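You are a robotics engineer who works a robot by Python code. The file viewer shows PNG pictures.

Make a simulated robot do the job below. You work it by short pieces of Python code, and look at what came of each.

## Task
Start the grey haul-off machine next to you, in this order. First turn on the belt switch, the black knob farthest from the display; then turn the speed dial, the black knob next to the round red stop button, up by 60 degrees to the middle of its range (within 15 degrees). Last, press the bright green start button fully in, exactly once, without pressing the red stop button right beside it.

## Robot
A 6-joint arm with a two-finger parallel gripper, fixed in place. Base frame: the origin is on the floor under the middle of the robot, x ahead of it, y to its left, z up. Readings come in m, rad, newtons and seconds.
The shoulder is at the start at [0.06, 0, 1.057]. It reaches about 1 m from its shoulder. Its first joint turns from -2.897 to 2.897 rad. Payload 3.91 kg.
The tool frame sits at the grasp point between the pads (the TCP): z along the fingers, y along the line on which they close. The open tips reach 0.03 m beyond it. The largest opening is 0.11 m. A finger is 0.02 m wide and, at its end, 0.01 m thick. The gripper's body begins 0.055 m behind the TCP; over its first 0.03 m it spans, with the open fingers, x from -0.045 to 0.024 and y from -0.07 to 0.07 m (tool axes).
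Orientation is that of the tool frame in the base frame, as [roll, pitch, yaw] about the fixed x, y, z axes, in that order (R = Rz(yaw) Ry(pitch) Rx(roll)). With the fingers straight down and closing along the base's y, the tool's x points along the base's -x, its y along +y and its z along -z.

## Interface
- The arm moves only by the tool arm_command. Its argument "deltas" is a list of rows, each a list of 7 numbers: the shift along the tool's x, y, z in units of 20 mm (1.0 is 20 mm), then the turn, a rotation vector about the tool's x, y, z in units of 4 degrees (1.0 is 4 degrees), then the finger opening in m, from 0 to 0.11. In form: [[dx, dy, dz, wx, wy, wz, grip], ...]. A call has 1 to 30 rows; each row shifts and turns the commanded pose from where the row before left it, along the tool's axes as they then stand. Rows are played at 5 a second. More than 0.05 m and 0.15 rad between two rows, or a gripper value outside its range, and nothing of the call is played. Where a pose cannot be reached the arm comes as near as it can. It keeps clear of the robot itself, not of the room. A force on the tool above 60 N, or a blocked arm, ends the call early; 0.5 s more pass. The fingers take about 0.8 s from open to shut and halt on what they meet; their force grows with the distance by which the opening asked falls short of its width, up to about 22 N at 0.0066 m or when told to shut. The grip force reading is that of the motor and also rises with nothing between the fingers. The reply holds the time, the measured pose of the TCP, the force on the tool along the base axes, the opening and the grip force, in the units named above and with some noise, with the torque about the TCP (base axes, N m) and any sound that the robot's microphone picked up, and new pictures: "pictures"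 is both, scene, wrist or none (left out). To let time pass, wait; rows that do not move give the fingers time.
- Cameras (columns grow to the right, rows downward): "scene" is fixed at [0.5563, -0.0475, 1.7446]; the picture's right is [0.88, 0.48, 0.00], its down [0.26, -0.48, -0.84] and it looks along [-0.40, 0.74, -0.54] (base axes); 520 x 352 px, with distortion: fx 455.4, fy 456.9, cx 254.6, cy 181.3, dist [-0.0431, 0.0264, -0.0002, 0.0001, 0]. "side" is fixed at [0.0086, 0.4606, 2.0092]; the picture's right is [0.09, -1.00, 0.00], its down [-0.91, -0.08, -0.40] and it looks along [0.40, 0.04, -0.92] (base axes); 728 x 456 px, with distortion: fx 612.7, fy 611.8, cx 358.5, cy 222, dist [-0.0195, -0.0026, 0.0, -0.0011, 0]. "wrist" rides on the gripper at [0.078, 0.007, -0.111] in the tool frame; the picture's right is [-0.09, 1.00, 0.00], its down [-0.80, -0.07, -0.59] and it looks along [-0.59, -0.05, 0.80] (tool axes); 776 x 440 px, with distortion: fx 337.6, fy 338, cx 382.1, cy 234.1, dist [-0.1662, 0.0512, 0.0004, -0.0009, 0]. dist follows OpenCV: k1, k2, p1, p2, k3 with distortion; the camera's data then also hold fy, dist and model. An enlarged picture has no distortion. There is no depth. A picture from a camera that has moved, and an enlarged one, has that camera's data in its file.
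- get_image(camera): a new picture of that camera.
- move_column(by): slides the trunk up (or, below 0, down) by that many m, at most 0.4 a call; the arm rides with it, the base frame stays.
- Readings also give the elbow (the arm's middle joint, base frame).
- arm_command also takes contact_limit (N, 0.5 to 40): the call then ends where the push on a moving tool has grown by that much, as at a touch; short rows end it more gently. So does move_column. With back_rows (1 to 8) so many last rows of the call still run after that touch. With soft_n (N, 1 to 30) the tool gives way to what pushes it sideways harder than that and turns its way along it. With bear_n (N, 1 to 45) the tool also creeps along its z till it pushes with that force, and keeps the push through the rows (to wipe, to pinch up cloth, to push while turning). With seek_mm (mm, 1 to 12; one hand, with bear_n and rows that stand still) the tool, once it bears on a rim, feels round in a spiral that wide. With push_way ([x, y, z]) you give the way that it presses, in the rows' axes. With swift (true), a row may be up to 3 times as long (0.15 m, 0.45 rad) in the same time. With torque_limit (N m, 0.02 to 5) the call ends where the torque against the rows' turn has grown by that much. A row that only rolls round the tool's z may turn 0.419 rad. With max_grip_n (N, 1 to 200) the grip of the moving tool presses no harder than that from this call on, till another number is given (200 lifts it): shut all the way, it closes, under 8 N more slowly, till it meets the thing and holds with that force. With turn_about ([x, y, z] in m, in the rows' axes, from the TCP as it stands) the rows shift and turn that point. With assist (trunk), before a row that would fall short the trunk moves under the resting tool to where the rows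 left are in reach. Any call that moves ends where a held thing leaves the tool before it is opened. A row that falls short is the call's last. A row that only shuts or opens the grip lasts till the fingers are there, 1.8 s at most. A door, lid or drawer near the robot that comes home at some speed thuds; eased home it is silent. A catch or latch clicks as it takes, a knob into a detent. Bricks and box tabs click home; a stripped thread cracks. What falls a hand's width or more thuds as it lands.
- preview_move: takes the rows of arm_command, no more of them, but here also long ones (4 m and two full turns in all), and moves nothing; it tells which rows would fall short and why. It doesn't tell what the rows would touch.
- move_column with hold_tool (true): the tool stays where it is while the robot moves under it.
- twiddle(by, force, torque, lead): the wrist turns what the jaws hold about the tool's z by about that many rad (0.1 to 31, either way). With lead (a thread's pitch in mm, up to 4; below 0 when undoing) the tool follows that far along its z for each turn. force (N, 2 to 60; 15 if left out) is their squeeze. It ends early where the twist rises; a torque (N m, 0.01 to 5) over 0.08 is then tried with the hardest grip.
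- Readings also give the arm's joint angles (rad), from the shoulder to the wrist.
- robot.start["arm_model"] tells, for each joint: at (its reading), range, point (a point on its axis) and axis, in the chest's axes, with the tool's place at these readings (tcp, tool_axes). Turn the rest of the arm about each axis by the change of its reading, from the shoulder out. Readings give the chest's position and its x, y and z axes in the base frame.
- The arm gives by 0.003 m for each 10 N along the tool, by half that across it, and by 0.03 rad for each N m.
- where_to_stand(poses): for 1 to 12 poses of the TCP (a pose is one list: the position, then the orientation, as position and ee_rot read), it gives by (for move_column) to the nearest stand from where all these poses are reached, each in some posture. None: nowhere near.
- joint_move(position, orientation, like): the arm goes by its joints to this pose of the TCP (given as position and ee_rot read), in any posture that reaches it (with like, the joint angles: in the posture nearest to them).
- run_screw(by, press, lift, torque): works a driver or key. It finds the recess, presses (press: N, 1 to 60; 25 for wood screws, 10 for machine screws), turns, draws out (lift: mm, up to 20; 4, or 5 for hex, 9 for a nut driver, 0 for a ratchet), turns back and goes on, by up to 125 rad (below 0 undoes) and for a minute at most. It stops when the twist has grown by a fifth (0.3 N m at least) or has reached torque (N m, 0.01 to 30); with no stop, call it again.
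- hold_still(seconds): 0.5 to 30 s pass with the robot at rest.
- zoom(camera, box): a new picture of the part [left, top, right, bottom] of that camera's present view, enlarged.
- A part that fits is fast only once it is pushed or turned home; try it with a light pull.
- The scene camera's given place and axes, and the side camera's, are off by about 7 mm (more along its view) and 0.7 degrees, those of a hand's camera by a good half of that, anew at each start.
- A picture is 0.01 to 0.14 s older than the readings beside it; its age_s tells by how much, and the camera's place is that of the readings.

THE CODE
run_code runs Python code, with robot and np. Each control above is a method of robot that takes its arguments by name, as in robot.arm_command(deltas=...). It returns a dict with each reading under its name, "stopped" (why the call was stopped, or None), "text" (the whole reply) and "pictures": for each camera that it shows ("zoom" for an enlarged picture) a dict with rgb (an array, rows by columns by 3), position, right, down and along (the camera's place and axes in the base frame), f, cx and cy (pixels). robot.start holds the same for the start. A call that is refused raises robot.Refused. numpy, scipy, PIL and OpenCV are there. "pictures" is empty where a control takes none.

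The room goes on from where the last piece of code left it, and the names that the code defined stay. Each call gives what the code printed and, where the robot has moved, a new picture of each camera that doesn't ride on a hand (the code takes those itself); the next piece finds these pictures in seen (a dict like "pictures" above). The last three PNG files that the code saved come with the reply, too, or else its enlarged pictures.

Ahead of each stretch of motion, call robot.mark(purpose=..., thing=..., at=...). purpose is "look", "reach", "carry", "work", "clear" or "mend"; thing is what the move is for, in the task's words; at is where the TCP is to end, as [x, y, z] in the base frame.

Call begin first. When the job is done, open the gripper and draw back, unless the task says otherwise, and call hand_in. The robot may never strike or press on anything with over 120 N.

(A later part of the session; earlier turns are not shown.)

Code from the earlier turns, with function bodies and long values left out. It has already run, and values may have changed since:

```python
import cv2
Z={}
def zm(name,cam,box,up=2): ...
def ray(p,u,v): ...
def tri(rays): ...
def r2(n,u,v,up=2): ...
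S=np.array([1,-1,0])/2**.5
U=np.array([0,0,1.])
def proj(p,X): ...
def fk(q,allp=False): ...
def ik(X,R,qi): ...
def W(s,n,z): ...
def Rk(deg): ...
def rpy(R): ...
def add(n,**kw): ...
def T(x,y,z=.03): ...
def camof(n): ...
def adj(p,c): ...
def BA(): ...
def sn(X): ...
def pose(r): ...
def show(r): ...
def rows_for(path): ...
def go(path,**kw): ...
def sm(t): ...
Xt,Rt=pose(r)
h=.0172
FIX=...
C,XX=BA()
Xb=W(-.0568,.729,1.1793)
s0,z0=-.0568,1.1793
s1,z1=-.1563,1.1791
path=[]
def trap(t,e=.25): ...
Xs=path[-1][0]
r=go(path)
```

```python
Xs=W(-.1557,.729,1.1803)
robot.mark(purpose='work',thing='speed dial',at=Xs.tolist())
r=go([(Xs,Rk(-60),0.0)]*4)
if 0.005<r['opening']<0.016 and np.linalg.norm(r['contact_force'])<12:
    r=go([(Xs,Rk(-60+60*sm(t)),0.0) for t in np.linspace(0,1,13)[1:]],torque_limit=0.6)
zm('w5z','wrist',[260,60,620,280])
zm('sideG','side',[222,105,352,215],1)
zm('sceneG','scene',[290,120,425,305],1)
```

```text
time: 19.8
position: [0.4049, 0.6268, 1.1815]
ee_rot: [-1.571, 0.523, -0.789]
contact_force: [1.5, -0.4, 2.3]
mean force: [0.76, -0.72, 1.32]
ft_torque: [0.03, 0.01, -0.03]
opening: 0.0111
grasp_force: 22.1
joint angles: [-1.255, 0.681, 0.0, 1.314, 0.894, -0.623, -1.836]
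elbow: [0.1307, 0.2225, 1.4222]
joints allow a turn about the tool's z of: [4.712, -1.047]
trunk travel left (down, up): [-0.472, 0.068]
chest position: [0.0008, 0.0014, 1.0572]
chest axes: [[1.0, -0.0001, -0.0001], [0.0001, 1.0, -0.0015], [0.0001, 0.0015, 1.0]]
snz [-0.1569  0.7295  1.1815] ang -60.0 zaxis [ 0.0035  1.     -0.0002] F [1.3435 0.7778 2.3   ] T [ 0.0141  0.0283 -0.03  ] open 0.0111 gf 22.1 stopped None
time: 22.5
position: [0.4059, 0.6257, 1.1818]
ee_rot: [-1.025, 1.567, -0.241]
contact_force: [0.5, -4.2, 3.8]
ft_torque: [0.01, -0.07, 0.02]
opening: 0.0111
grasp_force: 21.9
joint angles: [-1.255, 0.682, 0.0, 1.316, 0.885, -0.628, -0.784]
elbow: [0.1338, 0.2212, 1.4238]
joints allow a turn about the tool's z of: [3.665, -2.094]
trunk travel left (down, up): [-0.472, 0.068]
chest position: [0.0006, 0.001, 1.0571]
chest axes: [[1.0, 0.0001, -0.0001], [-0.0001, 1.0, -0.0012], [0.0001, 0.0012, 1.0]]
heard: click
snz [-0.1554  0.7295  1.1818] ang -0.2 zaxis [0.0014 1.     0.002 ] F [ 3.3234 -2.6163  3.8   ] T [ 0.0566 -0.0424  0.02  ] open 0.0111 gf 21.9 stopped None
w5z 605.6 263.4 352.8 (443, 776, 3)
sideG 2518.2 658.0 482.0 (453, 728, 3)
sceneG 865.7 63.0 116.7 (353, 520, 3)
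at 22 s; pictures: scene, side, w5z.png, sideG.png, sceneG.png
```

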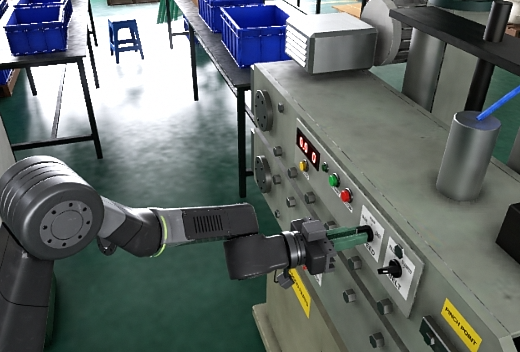

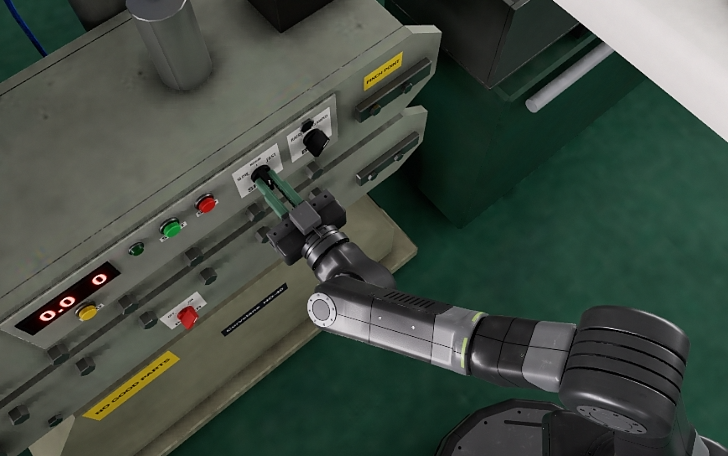

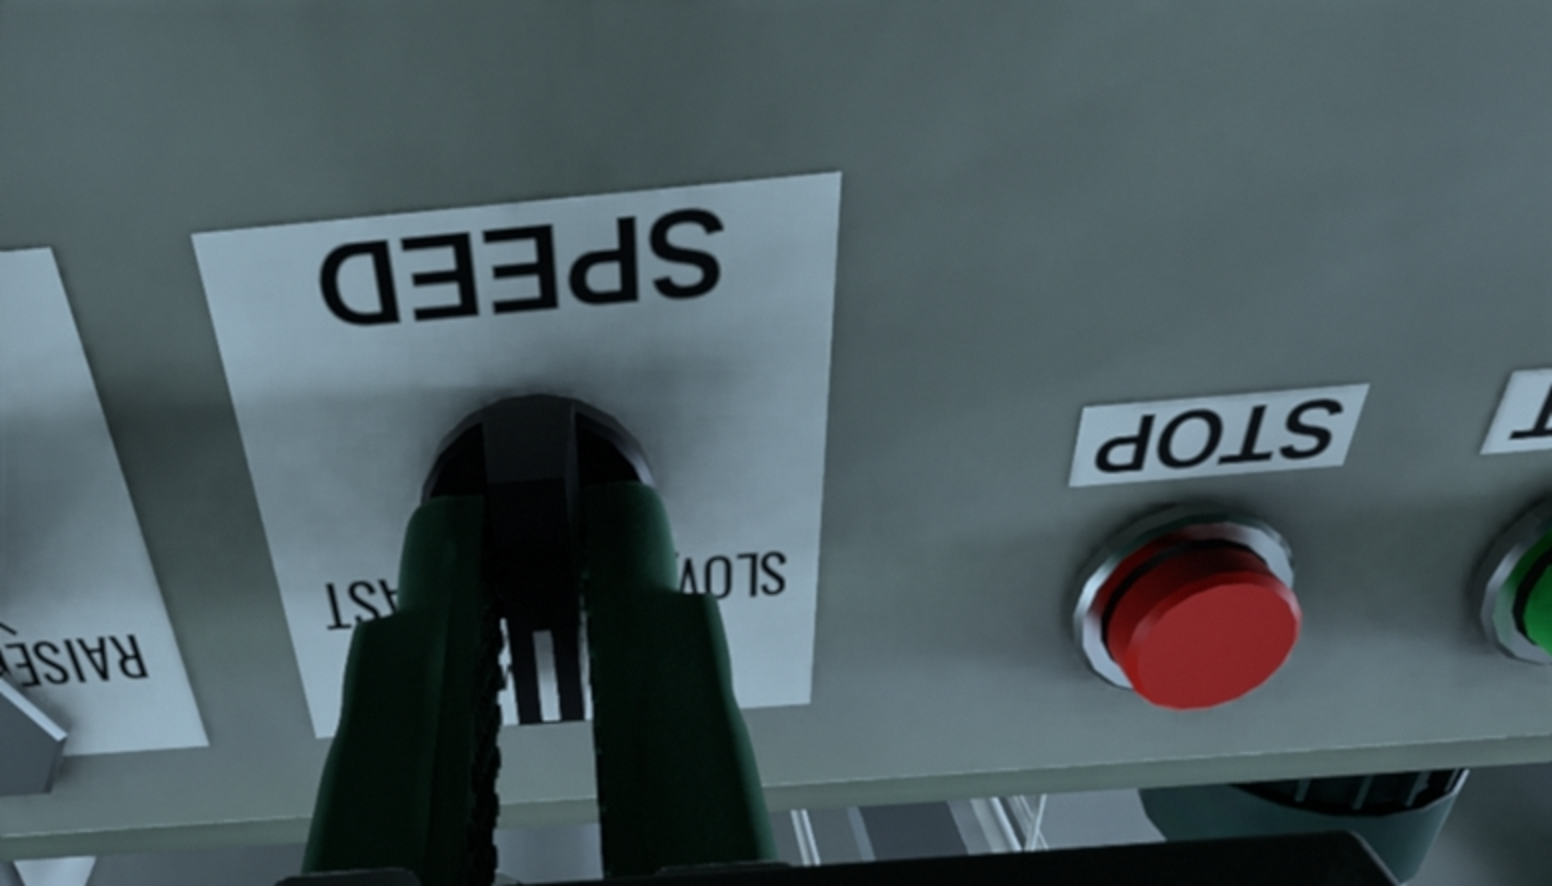

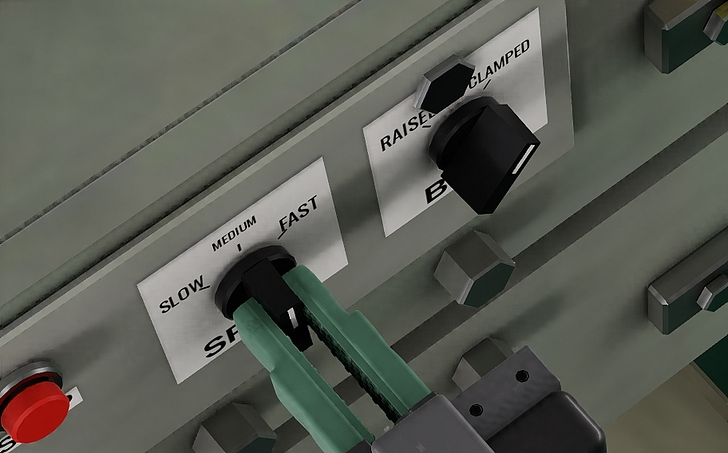

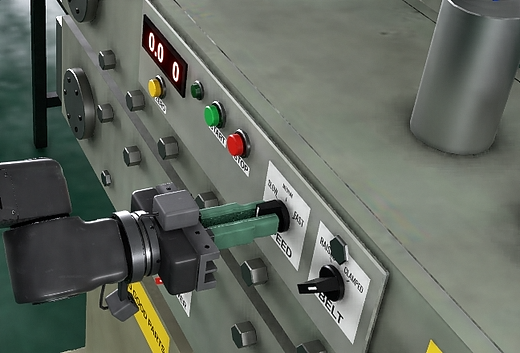

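```python
s0,z0=-.1557,1.1803
robot.mark(purpose='clear',thing='speed dial',at=W(s0,.703,z0).tolist())
r=go([(Xs,Rk(0),.030)]*2+[(W(s0,n,z0),Rk(0),.030) for n in (.723,.713,.703)])
assert not r['stopped'] and r['opening']>.026
s1,z1=-.3100,1.2037
path=[]
for i in range(1,14):
    a=trap(i/12,.35)
    n=.703-.004*sm(i/3)+.019*sm((i-7)/6)
    path.append((W(s0+(s1-s0)*a,n,z0+(z1-z0)*a),Rk(0),.030 if i<3 else 0.))
robot.mark(purpose='reach',thing='green start button',at=path[-1][0].tolist())
r=go(path)
zm('w6z','wrist',[230,90,550,280])
zm('sideH','side',[130,150,300,290])
zm('sceneH','scene',[290,150,400,255])
```

```text
time: 25.0
position: [0.3872, 0.6078, 1.179]
ee_rot: [-1.371, 1.563, -0.586]
contact_force: [0.5, 0.4, -0.6]
ft_torque: [0.0, 0.01, -0.01]
opening: 0.0299
grasp_force: 0.1
joint angles: [-1.279, 0.641, 0.0, 1.4, 0.874, -0.672, -0.759]
elbow: [0.1238, 0.2084, 1.4304]
joints allow a turn about the tool's z of: [3.665, -2.269]
trunk travel left (down, up): [-0.472, 0.068]
chest position: [0.0007, 0.0016, 1.0571]
chest axes: [[1.0, 0.0, -0.0001], [0.0, 1.0, -0.0017], [0.0001, 0.0017, 1.0]]
snz [-0.156   0.7036  1.179 ] ang -0.4 zaxis [0.0004 1.     0.0015] F [ 0.0707  0.6364 -0.6   ] T [-0.0071  0.0071 -0.01  ] open 0.0299 gf 0.1 stopped None
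time: 28.2
position: [0.289, 0.7291, 1.2013]
ee_rot: [0.457, 1.568, 1.24]
contact_force: [-0.8, 0.1, 1.1]
ft_torque: [0.0, -0.03, 0.04]
opening: 0.0
grasp_force: 17.0
joint angles: [-1.461, 0.773, 0.0, 1.042, 1.274, -0.716, -1.185]
elbow: [0.088, 0.2625, 1.3994]
joints allow a turn about the tool's z of: [4.189, -1.745]
trunk travel left (down, up): [-0.472, 0.068]
chest position: [-0.0001, 0.0036, 1.0558]
chest axes: [[1.0, 0.0, 0.0002], [0.0, 1.0, -0.0022], [-0.0002, 0.0022, 1.0]]
snz [-0.3112  0.7199  1.2013] ang 0.1 zaxis [0.0024 1.     0.0025] F [-0.6364 -0.495   1.1   ] T [ 0.0212 -0.0212  0.04  ] open 0.0 gf 17.0 stopped None
w6z 735.8 367.3 337.8 (443, 776, 3)
sideH 1977.5 827.6 233.1 (453, 728, 3)
sceneH 1529.6 -44.9 104.9 (353, 520, 3)
at 28 s; pictures: scene, side, w6z.png, sideH.png, sceneH.png
```

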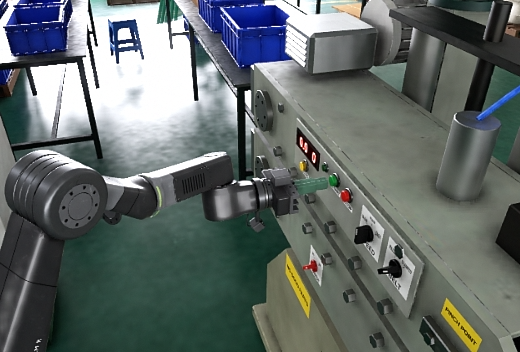

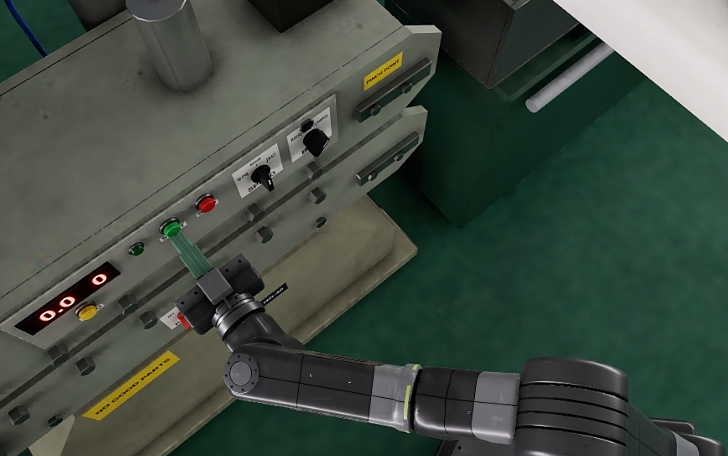

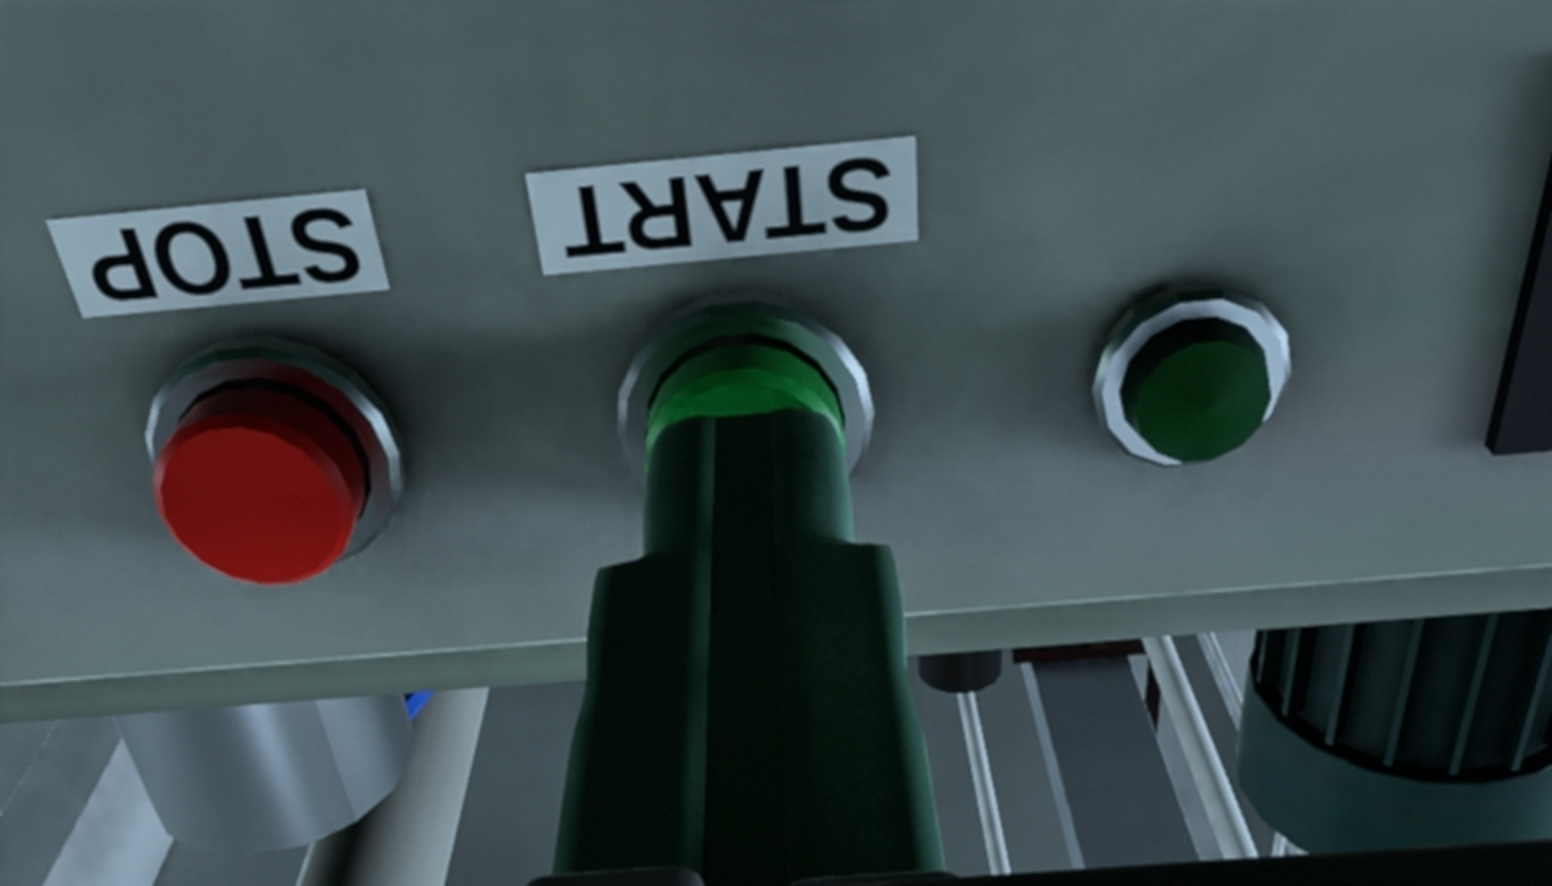

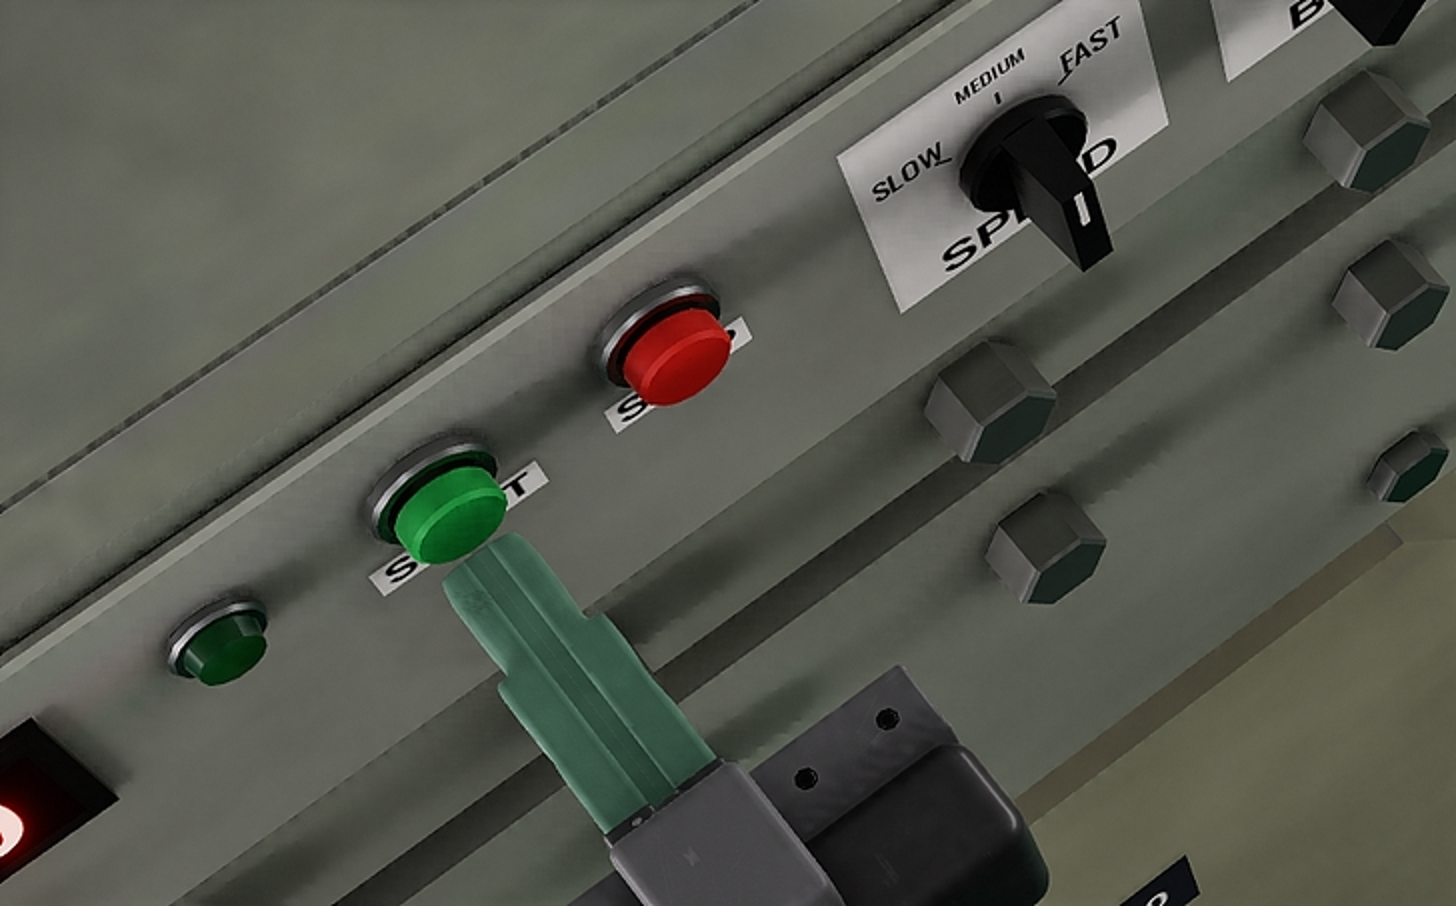

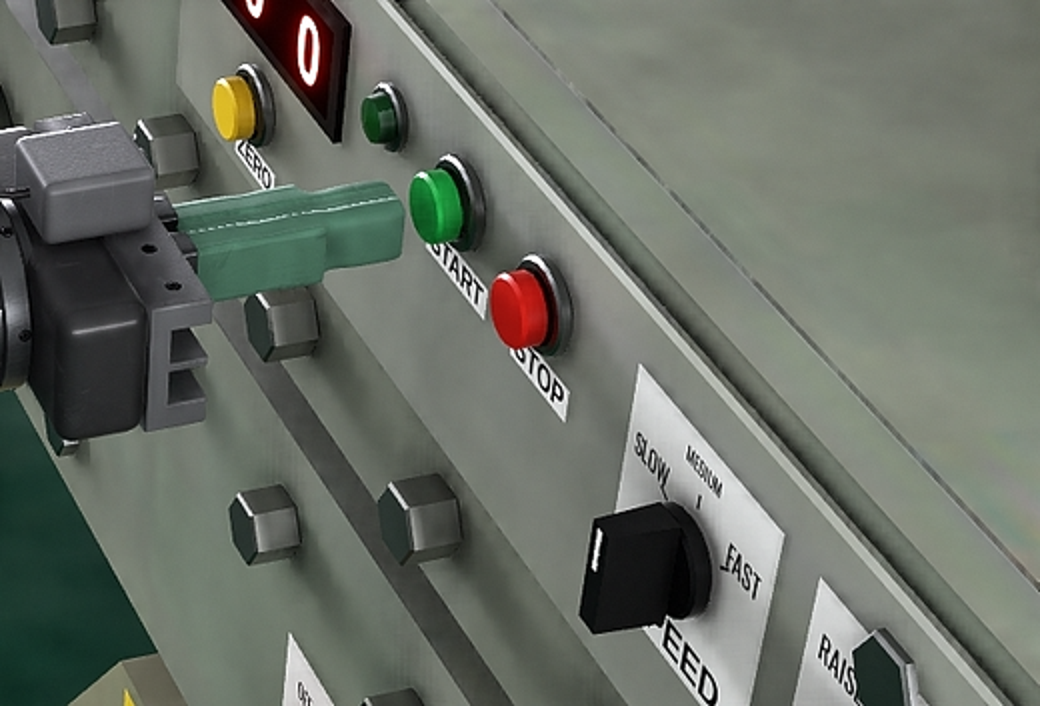

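```python
s1,z1=-.3097,1.2047
robot.mark(purpose='work',thing='green start button',at=W(s1,.736,z1).tolist())
r=go([(W(s1,n,z1),Rk(0),0.) for n in (.721,.725,.729,.732,.735,.737,.739)])
zm('w7z','wrist',[230,90,550,280],1)
zm('sideI','side',[120,170,240,270])
zm('sceneI','scene',[290,135,380,225])
```

```text
time: 29.8
position: [0.2989, 0.7387, 1.2034]
ee_rot: [1.132, 1.568, 1.914]
contact_force: [-8.4, -11.8, -2.4]
ft_torque: [-0.08, 0.04, -0.07]
opening: 0.0
grasp_force: 17.2
joint angles: [-1.442, 0.799, 0.0, 0.988, 1.299, -0.689, -1.222]
elbow: [0.0956, 0.2691, 1.3917]
joints allow a turn about the tool's z of: [4.189, -1.745]
trunk travel left (down, up): [-0.472, 0.068]
chest position: [-0.0009, 0.0013, 1.0559]
chest axes: [[1.0, 0.0003, 0.0011], [-0.0003, 1.0, -0.001], [-0.0011, 0.001, 1.0]]
heard: click
snz [-0.311   0.7337  1.2034] ang 0.1 zaxis [0.0034 1.     0.0012] F [  2.4042 -14.2836  -2.4   ] T [-0.0849 -0.0283 -0.07  ] open 0.0 gf 17.2 stopped None
w7z 735.8 367.3 337.8 (443, 776, 3)
sideI 2769.2 1171.6 235.7 (453, 728, 3)
sceneI 1785.3 -56.1 181.5 (353, 520, 3)
at 31 s; pictures: scene, side, w7z.png, sideI.png, sceneI.png
```

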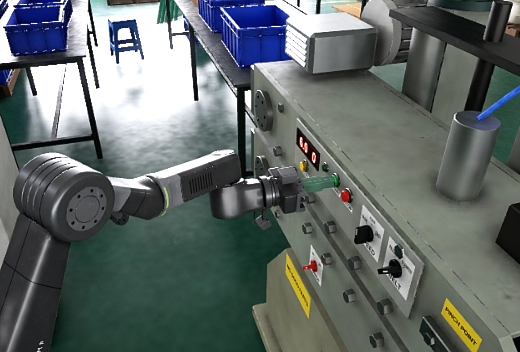

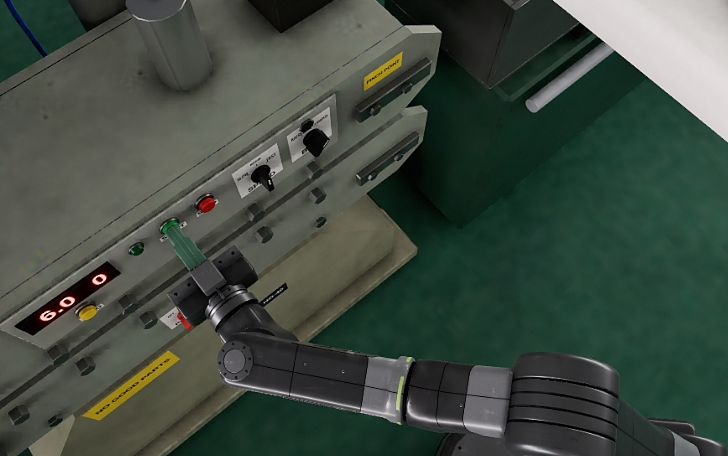

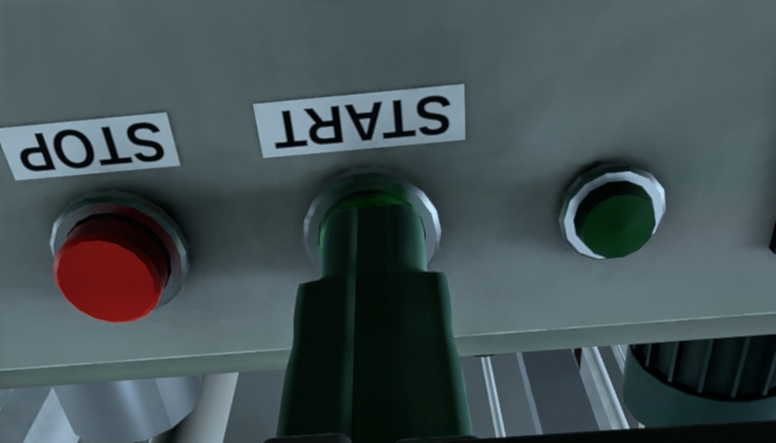

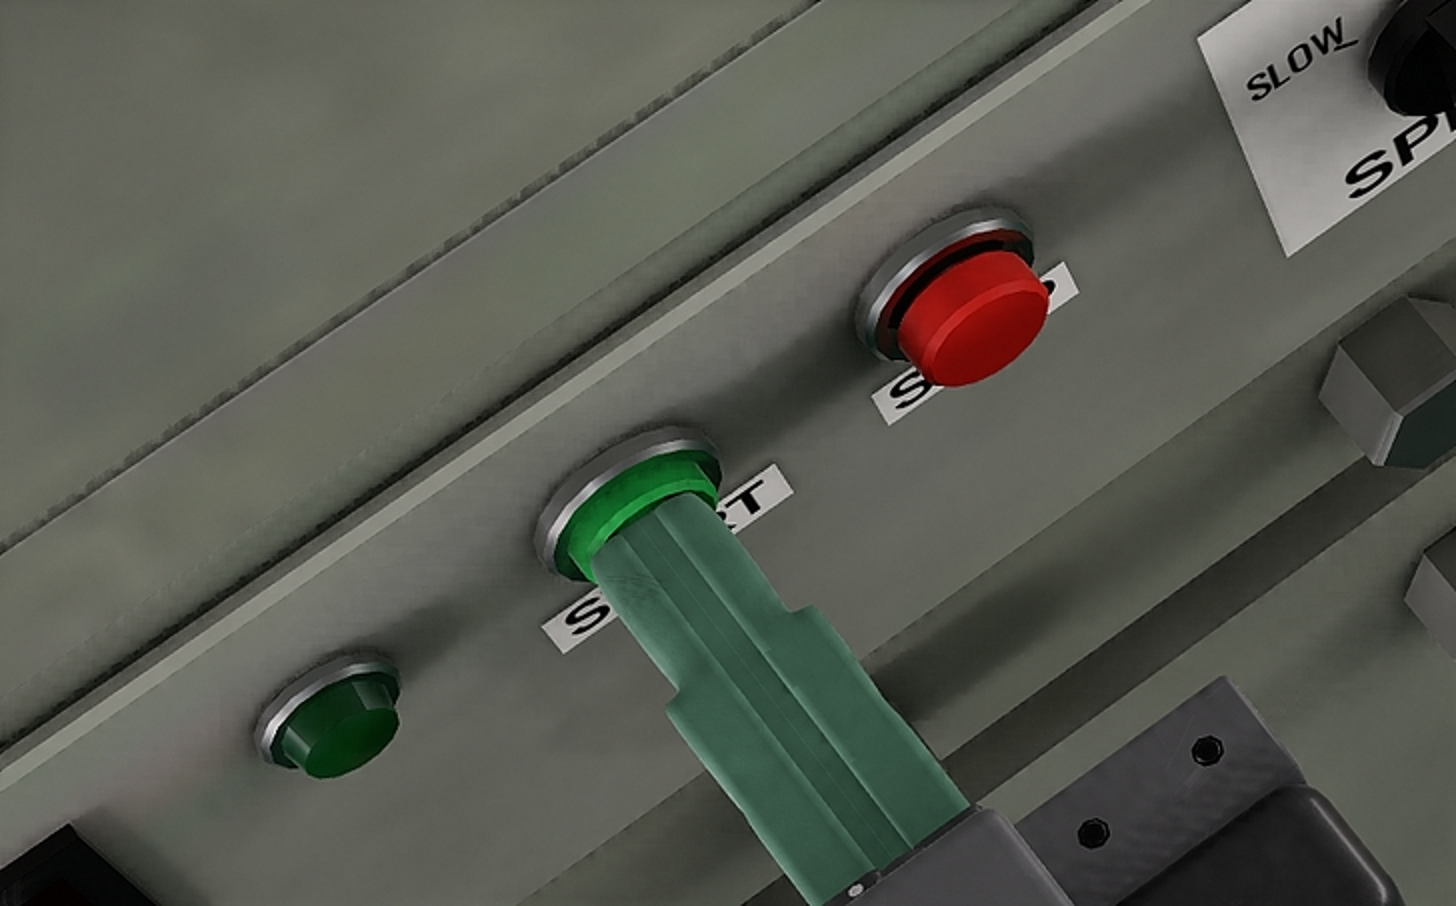

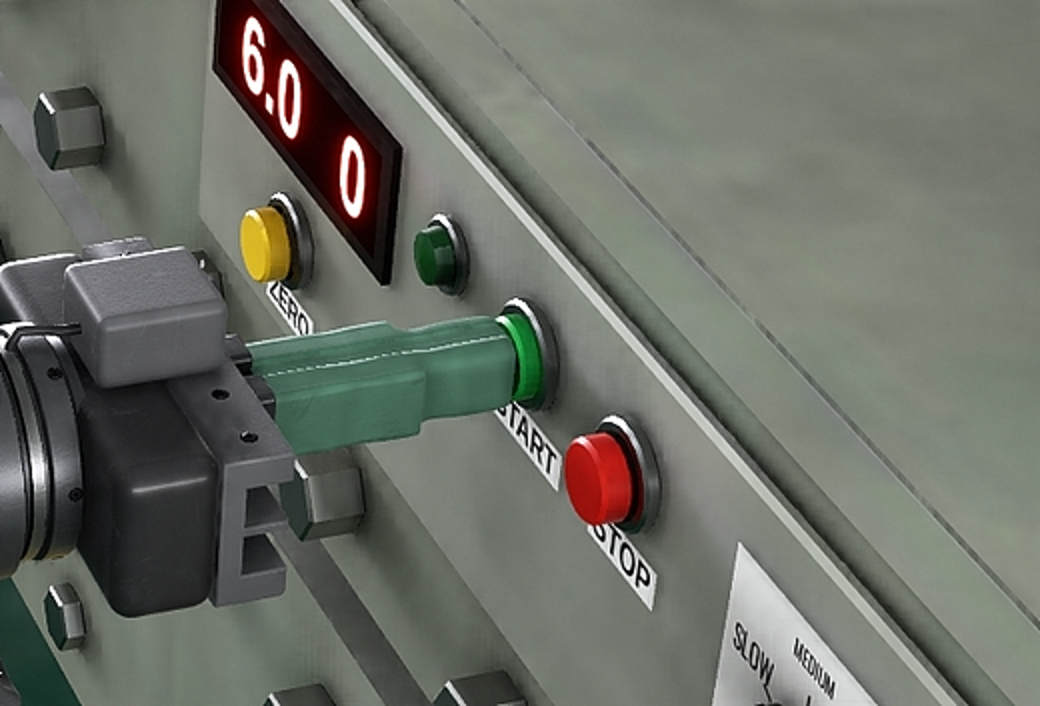

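```python
r=go([(W(s1,.741,z1),Rk(0),0.)])
zm('sideJ','side',[120,170,240,270])
a=Z['sideI']['rgb'].astype(np.float32)[235:400,290:440,1];b=Z['sideJ']['rgb'].astype(np.float32)[235:400,290:440,1]
print(cv2.phaseCorrelate(a,b))
```

```text
time: 33.4
position: [0.2989, 0.7388, 1.2034]
ee_rot: [1.158, 1.569, 1.937]
contact_force: [-8.6, -15.2, -2.0]
ft_torque: [-0.1, 0.05, -0.15]
opening: 0.0
grasp_force: 16.7
joint angles: [-1.442, 0.803, 0.0, 0.984, 1.302, -0.691, -1.223]
elbow: [0.0969, 0.2735, 1.3881]
joints allow a turn about the tool's z of: [4.189, -1.745]
trunk travel left (down, up): [-0.472, 0.068]
chest position: [-0.0011, 0.0009, 1.0559]
chest axes: [[1.0, 0.0001, 0.0014], [-0.0001, 1.0, -0.0004], [-0.0014, 0.0004, 1.0]]
snz [-0.3111  0.7338  1.2034] ang 0.1 zaxis [0.0064 1.     0.0007] F [  4.6669 -16.8291  -2.    ] T [-0.1061 -0.0354 -0.15  ] open 0.0 gf 16.7 stopped None
sideJ 2769.2 1171.6 235.7 (453, 728, 3)
((-0.04491009409355229, 0.01568619975616059), 0.9849246518170393)
at 34 s; pictures: scene, side, sideJ.png
```

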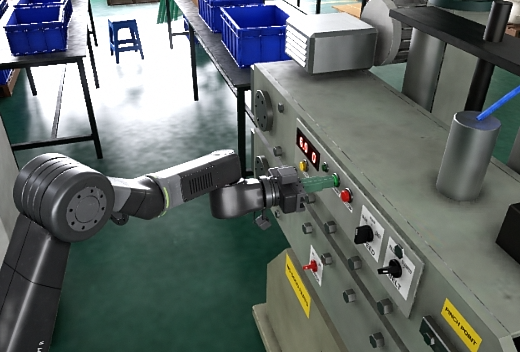

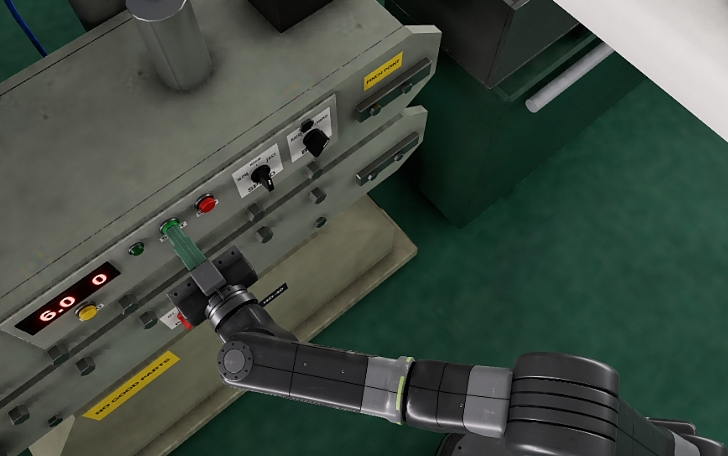

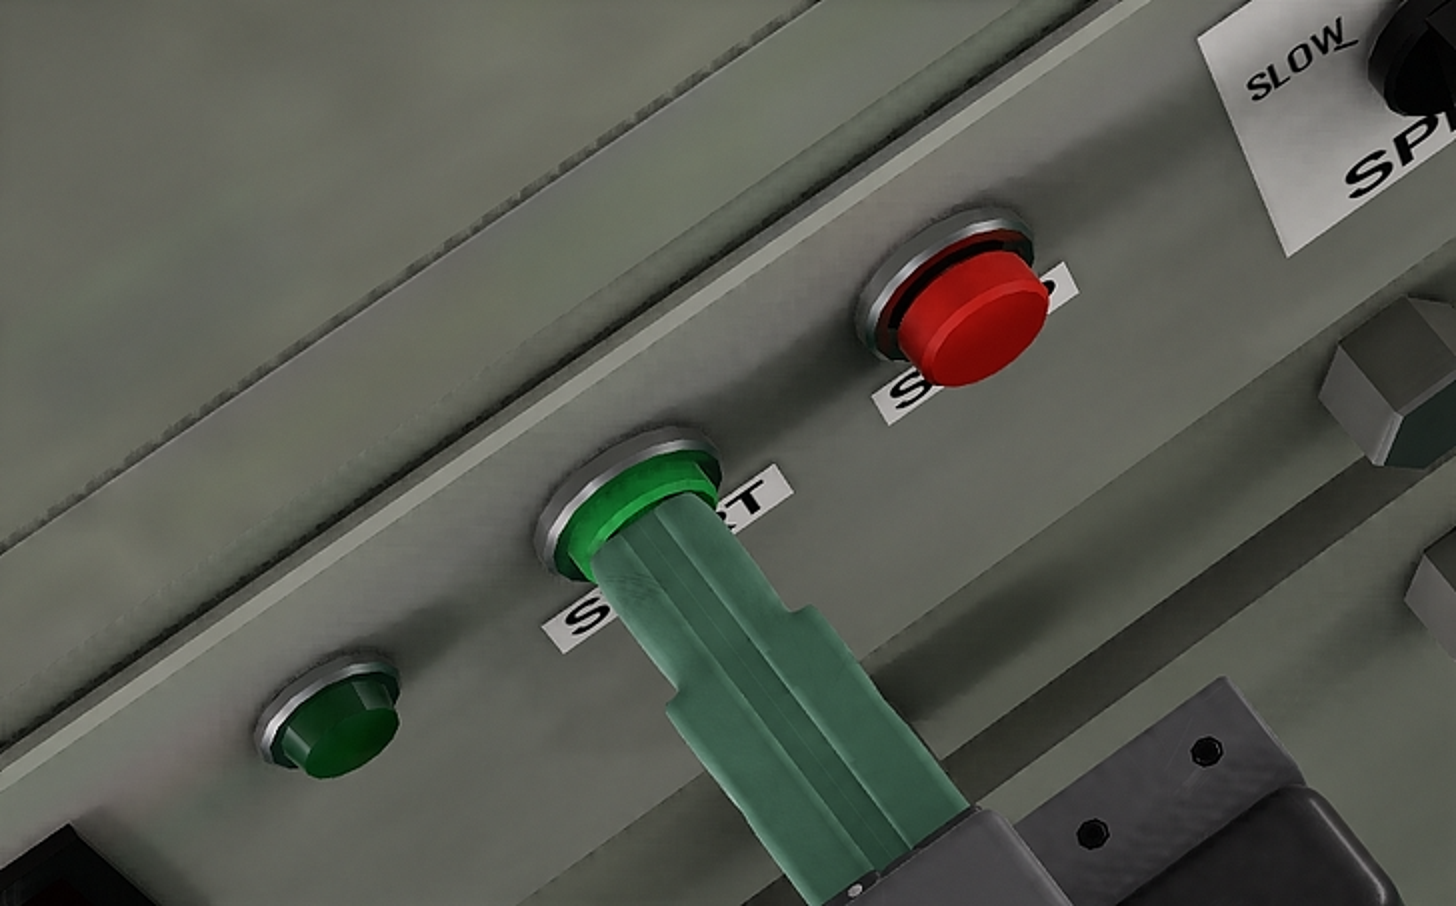

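```python
path=[]
for t in np.linspace(0,1,12)[1:]:
    n=.741-.131*sm(t);path.append((W(s1,n,z1),Rk(0),0. if n>.69 else .11))
robot.mark(purpose='clear',thing='green start button',at=path[-1][0].tolist())
r=go(path)
zm('sideK','side',[222,95,352,200])
zm('sceneK','scene',[340,200,430,305])
zm('sideL','side',[0,90,360,350])
```

```text
time: 36.9
position: [0.2116, 0.6502, 1.2053]
ee_rot: [-0.46, 1.568, 0.328]
contact_force: [-0.2, -0.7, 0.2]
ft_torque: [0.03, -0.01, 0.02]
opening: 0.1096
grasp_force: 0.1
joint angles: [-1.597, 0.611, 0.0, 1.323, 1.241, -0.871, -1.086]
elbow: [0.0541, 0.2059, 1.4358]
joints allow a turn about the tool's z of: [4.014, -1.92]
trunk travel left (down, up): [-0.472, 0.068]
chest position: [-0.0002, 0.0018, 1.0562]
chest axes: [[1.0, 0.0, 0.0005], [0.0, 1.0, -0.0018], [-0.0005, 0.0018, 1.0]]
snz [-0.3101  0.6094  1.2053] ang -0.1 zaxis [-0.0026  1.      0.0025] F [ 0.3536 -0.6364  0.2   ] T [0.0283 0.0141 0.02  ] open 0.1096 gf 0.1 stopped None
sideK 2636.7 671.8 548.1 (453, 728, 3)
sceneK 1521.2 -178.4 -62.4 (353, 520, 3)
sideL 1059.8 662.6 230.1 (453, 728, 3)
at 38 s; pictures: scene, side, sideK.png, sceneK.png, sideL.png
```

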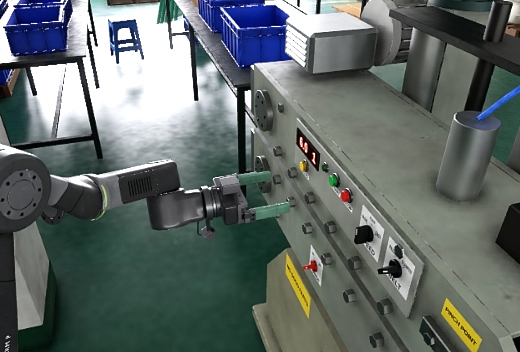

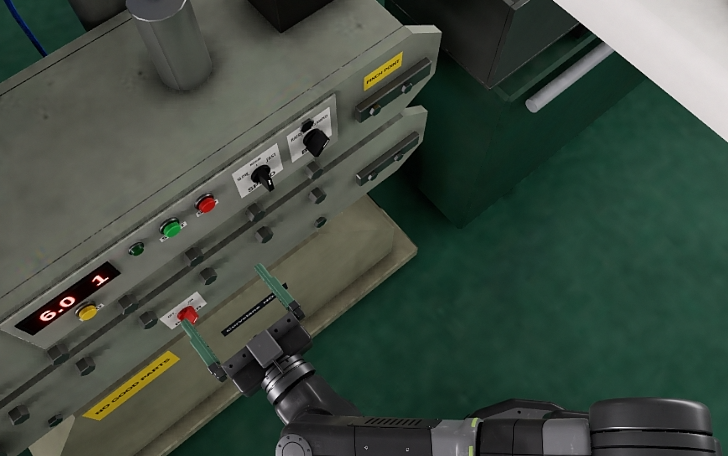

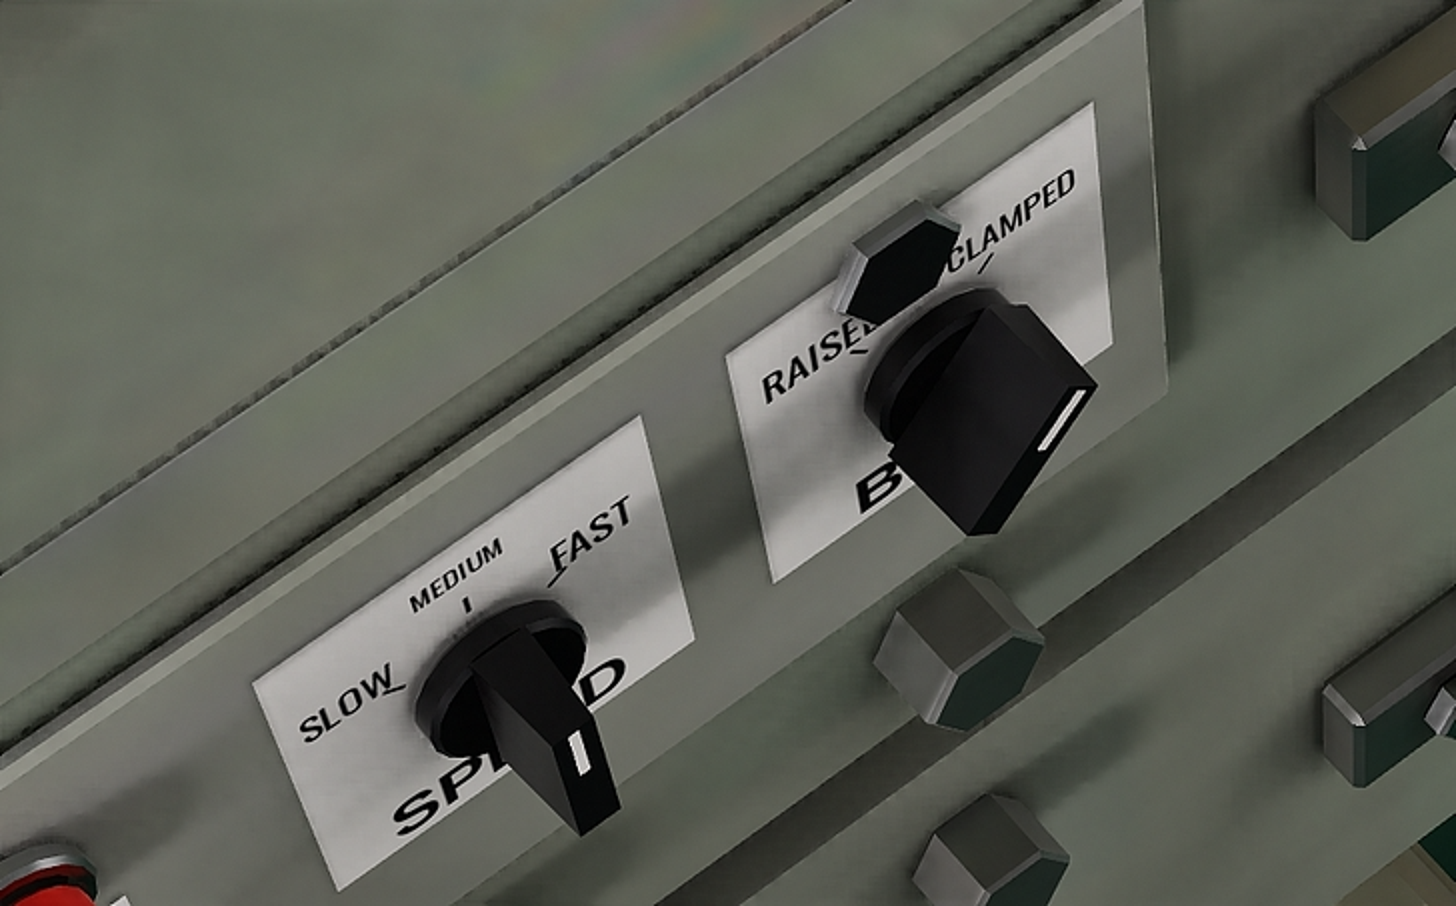

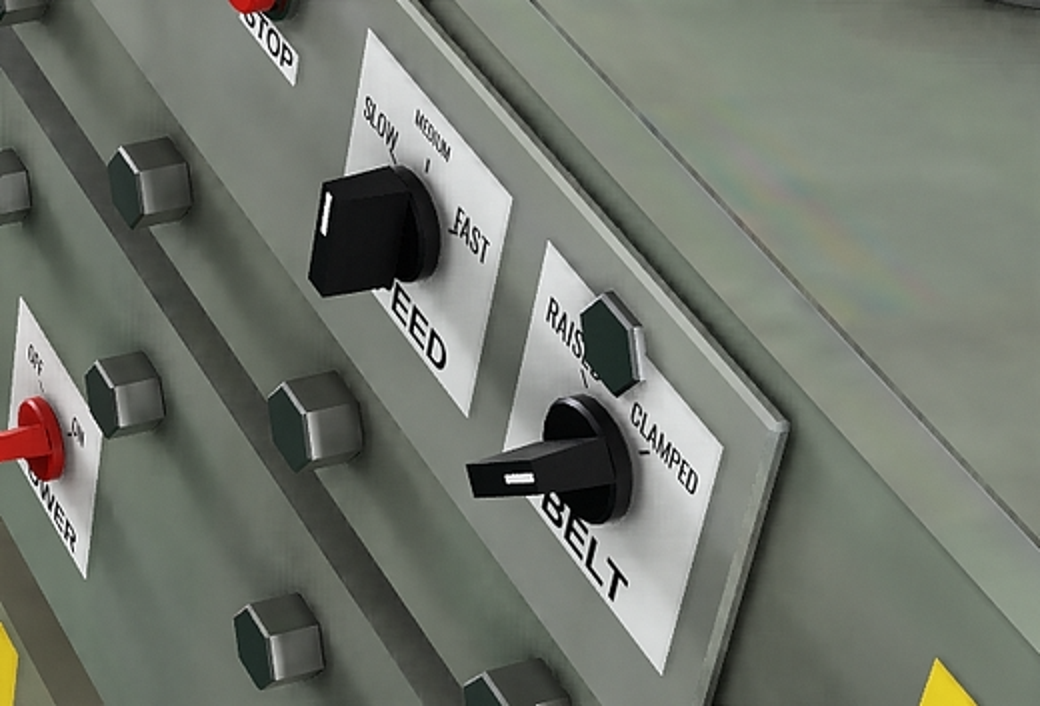

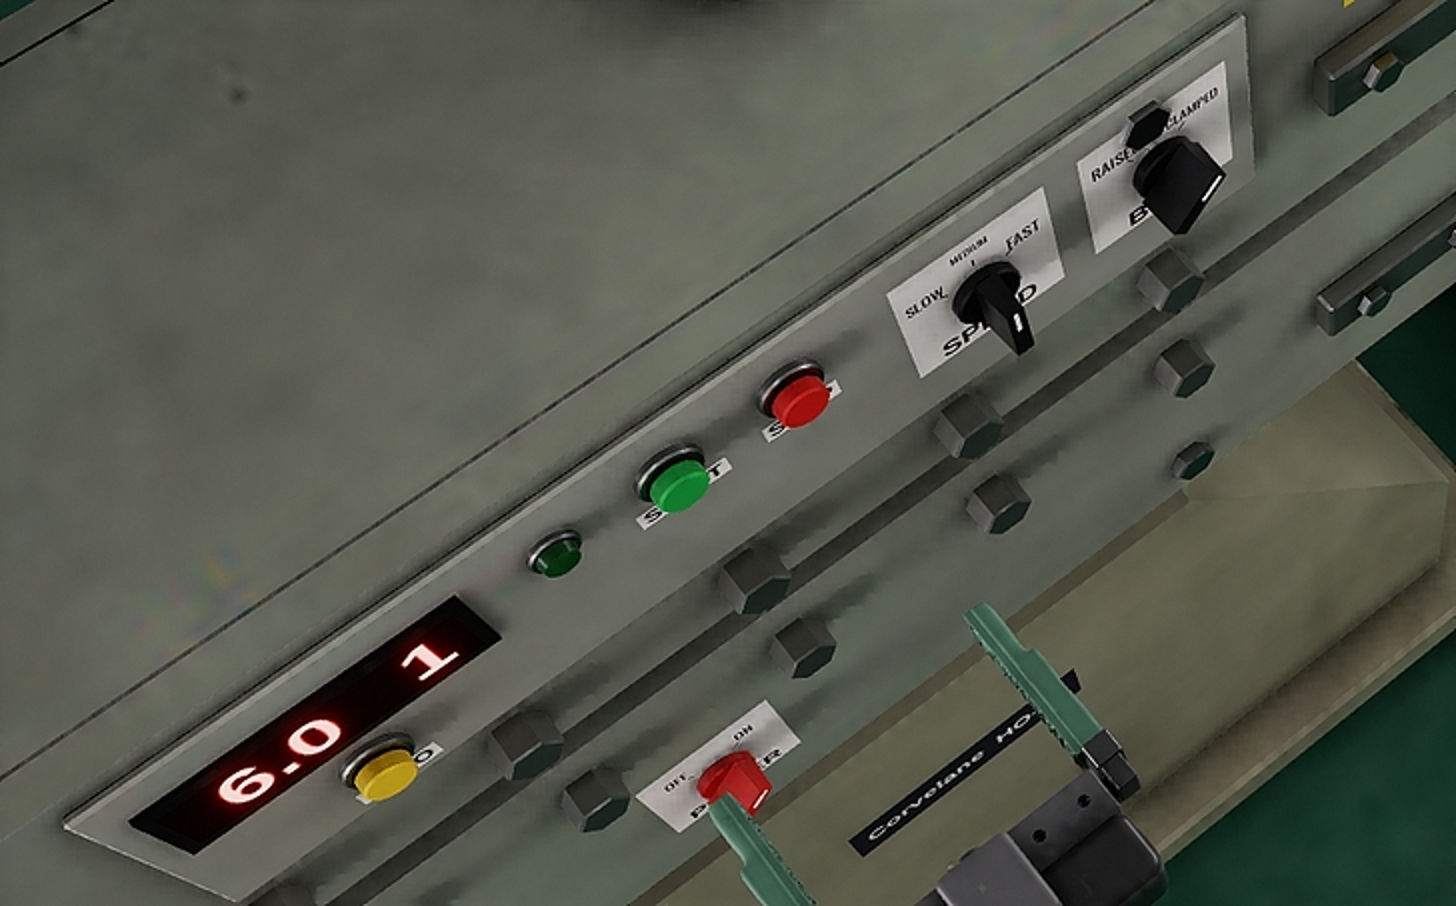

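```python
def t2(a,b): return tri([r2('sideK',*a),r2('sceneK',*b)])[0]
for k,o,i in (('speed',((574,734),(329,193)),((585,772),(324,235))),('belt',((1082,391),(533,478)),((1042,450),(505,479)))):
    d=t2(*o)-t2(*i);print(k,np.degrees(np.arctan2(d@S,d@U)))
```

```text
speed -0.692485716905101
belt 46.56884527717479
at 38 s; pictures: none, as the robot has not moved
```

Request:
hand_in()

```text
Handed in.
```

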